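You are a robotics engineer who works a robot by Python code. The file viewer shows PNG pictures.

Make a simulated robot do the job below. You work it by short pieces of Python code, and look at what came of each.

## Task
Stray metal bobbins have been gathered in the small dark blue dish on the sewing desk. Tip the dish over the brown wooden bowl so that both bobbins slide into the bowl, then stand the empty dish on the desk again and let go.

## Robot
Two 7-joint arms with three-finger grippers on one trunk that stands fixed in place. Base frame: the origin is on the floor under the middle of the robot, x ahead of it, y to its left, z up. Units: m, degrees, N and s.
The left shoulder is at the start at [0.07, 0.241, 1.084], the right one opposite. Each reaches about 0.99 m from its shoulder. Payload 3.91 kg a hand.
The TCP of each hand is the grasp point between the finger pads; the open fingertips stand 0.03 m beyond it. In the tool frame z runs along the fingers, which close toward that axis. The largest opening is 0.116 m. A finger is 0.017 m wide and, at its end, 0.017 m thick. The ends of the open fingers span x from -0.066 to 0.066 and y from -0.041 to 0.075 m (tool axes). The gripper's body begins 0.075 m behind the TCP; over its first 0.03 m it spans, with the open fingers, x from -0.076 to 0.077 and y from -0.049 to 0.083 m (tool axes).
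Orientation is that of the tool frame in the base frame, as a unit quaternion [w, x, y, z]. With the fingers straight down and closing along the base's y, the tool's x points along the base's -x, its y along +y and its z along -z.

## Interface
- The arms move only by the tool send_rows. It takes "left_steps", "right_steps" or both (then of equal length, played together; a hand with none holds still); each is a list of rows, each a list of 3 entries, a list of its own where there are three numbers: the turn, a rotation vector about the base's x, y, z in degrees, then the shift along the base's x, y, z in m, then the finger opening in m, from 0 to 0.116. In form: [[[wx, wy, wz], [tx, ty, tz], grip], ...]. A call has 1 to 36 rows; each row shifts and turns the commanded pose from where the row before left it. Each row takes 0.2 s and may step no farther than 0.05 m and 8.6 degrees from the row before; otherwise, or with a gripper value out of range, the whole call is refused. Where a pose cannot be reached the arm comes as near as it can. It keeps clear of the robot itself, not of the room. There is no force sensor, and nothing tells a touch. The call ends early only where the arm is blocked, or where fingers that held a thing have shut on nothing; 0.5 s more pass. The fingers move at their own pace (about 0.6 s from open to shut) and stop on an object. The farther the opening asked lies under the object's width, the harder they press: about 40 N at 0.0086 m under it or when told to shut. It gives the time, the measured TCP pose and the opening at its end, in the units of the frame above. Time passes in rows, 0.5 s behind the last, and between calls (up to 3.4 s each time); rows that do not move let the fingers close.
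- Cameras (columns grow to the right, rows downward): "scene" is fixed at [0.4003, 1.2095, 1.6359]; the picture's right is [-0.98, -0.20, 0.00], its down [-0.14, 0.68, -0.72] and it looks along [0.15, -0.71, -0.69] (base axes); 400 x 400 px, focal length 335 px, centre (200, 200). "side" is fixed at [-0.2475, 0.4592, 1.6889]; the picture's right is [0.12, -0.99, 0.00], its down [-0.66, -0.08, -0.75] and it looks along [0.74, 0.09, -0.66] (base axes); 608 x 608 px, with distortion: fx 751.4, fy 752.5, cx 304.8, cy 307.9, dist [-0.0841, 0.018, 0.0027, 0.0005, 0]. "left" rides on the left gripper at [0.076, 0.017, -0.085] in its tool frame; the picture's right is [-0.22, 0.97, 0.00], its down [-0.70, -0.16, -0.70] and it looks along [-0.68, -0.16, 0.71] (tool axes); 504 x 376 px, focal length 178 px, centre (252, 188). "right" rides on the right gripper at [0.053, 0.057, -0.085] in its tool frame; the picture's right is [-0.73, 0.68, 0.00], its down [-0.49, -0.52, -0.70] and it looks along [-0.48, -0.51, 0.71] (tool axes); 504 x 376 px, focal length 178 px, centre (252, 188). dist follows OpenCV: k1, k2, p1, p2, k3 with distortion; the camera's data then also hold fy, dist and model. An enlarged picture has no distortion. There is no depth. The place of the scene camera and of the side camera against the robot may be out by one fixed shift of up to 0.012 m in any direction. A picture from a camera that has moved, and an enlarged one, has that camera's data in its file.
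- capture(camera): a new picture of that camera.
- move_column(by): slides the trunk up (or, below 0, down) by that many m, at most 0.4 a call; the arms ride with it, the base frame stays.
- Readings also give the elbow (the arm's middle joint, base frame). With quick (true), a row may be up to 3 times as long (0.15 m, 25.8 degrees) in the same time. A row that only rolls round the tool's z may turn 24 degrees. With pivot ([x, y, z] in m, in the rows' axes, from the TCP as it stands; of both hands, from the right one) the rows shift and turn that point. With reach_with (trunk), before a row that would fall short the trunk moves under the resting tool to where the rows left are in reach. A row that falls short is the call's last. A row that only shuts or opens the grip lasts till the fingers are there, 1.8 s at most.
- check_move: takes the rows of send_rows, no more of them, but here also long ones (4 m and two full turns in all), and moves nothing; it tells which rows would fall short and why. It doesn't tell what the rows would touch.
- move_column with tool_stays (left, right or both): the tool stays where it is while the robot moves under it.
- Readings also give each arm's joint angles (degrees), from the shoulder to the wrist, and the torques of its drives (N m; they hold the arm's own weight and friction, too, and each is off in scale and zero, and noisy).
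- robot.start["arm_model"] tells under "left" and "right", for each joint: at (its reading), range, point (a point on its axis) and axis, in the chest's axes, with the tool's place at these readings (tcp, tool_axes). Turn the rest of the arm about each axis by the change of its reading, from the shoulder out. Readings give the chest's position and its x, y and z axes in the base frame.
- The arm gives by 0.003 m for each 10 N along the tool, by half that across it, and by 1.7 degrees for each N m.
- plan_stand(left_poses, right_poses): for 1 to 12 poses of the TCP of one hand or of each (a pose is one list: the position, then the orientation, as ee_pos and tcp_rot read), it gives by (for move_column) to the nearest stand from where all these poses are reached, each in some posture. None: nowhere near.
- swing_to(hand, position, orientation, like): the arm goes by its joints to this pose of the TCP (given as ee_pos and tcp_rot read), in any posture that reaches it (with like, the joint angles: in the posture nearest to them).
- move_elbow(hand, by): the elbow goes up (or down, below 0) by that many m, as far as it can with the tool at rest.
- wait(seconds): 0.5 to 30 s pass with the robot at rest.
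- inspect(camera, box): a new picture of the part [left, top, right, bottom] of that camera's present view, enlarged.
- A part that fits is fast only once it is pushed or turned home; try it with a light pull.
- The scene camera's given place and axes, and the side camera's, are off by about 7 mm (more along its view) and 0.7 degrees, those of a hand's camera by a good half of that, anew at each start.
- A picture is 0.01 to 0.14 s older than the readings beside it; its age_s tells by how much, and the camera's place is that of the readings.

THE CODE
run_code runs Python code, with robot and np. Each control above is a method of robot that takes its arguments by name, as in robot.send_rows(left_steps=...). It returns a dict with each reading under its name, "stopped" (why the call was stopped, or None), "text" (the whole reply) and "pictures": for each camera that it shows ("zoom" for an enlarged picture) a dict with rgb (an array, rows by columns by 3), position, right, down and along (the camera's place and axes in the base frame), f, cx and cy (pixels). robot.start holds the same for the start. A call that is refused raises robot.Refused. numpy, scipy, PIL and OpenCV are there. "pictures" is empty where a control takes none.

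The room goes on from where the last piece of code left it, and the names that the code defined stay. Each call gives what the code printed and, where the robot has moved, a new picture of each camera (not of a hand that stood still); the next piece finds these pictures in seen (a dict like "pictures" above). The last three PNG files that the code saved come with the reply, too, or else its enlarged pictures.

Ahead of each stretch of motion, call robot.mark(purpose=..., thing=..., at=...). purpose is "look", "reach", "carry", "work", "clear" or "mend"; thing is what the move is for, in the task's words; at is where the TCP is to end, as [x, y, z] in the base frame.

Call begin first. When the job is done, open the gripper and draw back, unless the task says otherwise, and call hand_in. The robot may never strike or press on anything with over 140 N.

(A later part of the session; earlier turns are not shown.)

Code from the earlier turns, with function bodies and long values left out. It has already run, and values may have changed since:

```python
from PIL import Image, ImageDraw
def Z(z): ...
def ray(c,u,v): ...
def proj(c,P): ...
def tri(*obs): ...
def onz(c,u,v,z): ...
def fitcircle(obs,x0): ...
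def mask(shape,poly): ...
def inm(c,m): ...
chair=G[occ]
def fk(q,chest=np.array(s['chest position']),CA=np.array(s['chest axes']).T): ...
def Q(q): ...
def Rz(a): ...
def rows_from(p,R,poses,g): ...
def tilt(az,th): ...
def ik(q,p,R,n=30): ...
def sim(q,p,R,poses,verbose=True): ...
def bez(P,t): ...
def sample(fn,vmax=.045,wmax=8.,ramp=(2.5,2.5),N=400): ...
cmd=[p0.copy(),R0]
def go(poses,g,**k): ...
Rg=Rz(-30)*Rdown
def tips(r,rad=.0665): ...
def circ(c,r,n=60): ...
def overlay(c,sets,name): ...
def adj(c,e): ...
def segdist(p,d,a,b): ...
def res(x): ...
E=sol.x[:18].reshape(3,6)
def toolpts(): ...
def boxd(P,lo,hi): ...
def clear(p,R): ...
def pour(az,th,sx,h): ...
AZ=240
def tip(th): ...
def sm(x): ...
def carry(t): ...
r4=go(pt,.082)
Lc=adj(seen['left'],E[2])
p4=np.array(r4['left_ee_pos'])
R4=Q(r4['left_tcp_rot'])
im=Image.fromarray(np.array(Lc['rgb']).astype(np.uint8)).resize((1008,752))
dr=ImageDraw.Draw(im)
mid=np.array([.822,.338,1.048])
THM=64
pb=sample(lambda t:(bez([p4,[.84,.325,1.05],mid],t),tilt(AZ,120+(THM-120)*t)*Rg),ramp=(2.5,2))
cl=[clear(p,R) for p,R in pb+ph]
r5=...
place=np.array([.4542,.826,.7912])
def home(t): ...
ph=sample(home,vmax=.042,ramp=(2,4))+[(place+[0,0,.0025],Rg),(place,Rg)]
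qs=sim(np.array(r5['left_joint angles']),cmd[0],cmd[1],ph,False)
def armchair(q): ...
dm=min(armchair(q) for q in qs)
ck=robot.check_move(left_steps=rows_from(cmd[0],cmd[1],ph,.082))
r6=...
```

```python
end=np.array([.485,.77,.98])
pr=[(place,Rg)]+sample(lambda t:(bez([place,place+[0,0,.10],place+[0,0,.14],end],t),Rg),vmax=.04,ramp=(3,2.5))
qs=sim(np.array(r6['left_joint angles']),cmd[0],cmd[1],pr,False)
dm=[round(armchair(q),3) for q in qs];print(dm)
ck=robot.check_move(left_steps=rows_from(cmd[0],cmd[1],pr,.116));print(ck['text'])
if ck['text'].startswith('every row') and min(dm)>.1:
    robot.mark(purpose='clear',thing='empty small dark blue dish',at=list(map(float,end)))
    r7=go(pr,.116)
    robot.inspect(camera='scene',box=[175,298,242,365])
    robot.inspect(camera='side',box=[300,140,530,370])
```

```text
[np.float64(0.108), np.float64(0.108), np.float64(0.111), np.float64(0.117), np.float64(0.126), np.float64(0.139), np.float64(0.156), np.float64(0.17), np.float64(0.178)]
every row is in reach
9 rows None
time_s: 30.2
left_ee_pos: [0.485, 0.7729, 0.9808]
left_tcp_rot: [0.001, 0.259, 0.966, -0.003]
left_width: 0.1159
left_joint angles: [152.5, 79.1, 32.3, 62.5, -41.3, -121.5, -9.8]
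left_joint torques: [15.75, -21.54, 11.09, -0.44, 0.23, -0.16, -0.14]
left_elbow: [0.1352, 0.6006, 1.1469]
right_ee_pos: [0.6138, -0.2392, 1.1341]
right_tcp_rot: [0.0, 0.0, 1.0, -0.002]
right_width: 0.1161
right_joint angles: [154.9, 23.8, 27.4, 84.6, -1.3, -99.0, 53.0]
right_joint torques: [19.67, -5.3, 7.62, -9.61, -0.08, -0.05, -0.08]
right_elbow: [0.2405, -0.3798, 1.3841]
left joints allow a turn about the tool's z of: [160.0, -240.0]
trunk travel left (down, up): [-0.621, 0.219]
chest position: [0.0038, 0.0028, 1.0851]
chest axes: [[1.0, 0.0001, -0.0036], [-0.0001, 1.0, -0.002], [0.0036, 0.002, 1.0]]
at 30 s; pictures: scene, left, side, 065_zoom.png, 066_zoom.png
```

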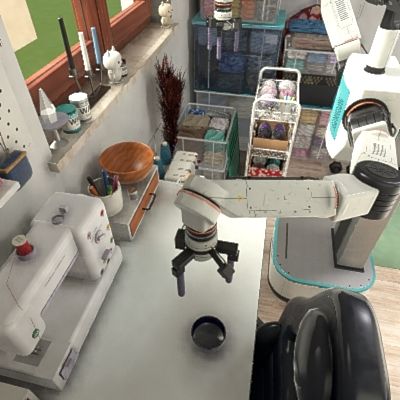

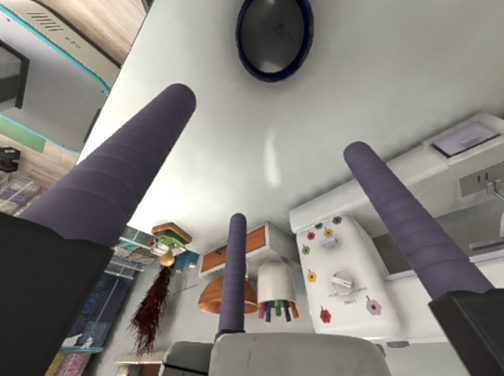

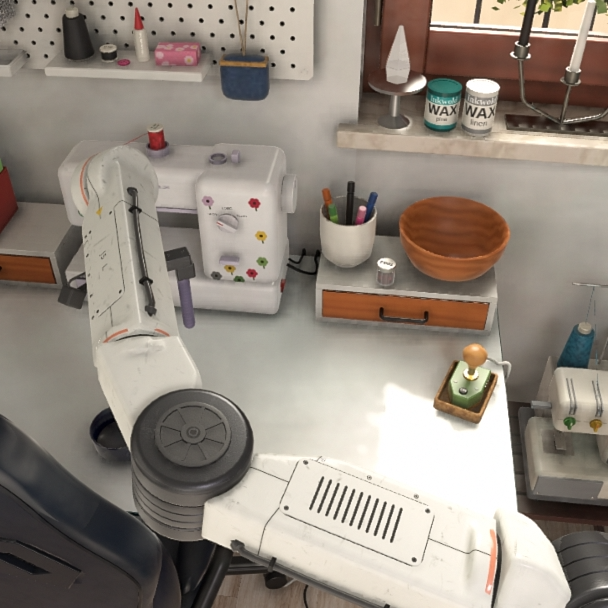

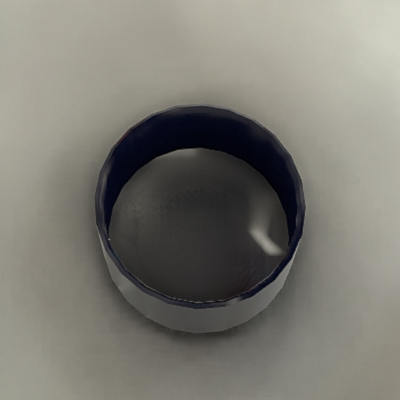

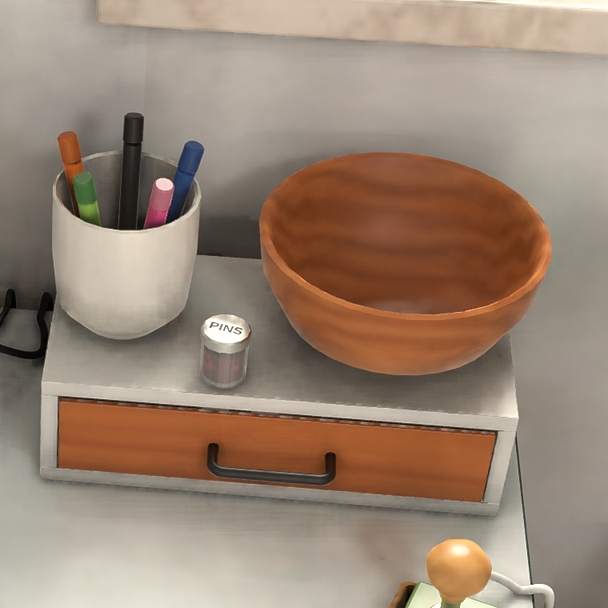

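Request:
hand_in()

```text
Handed in.
```

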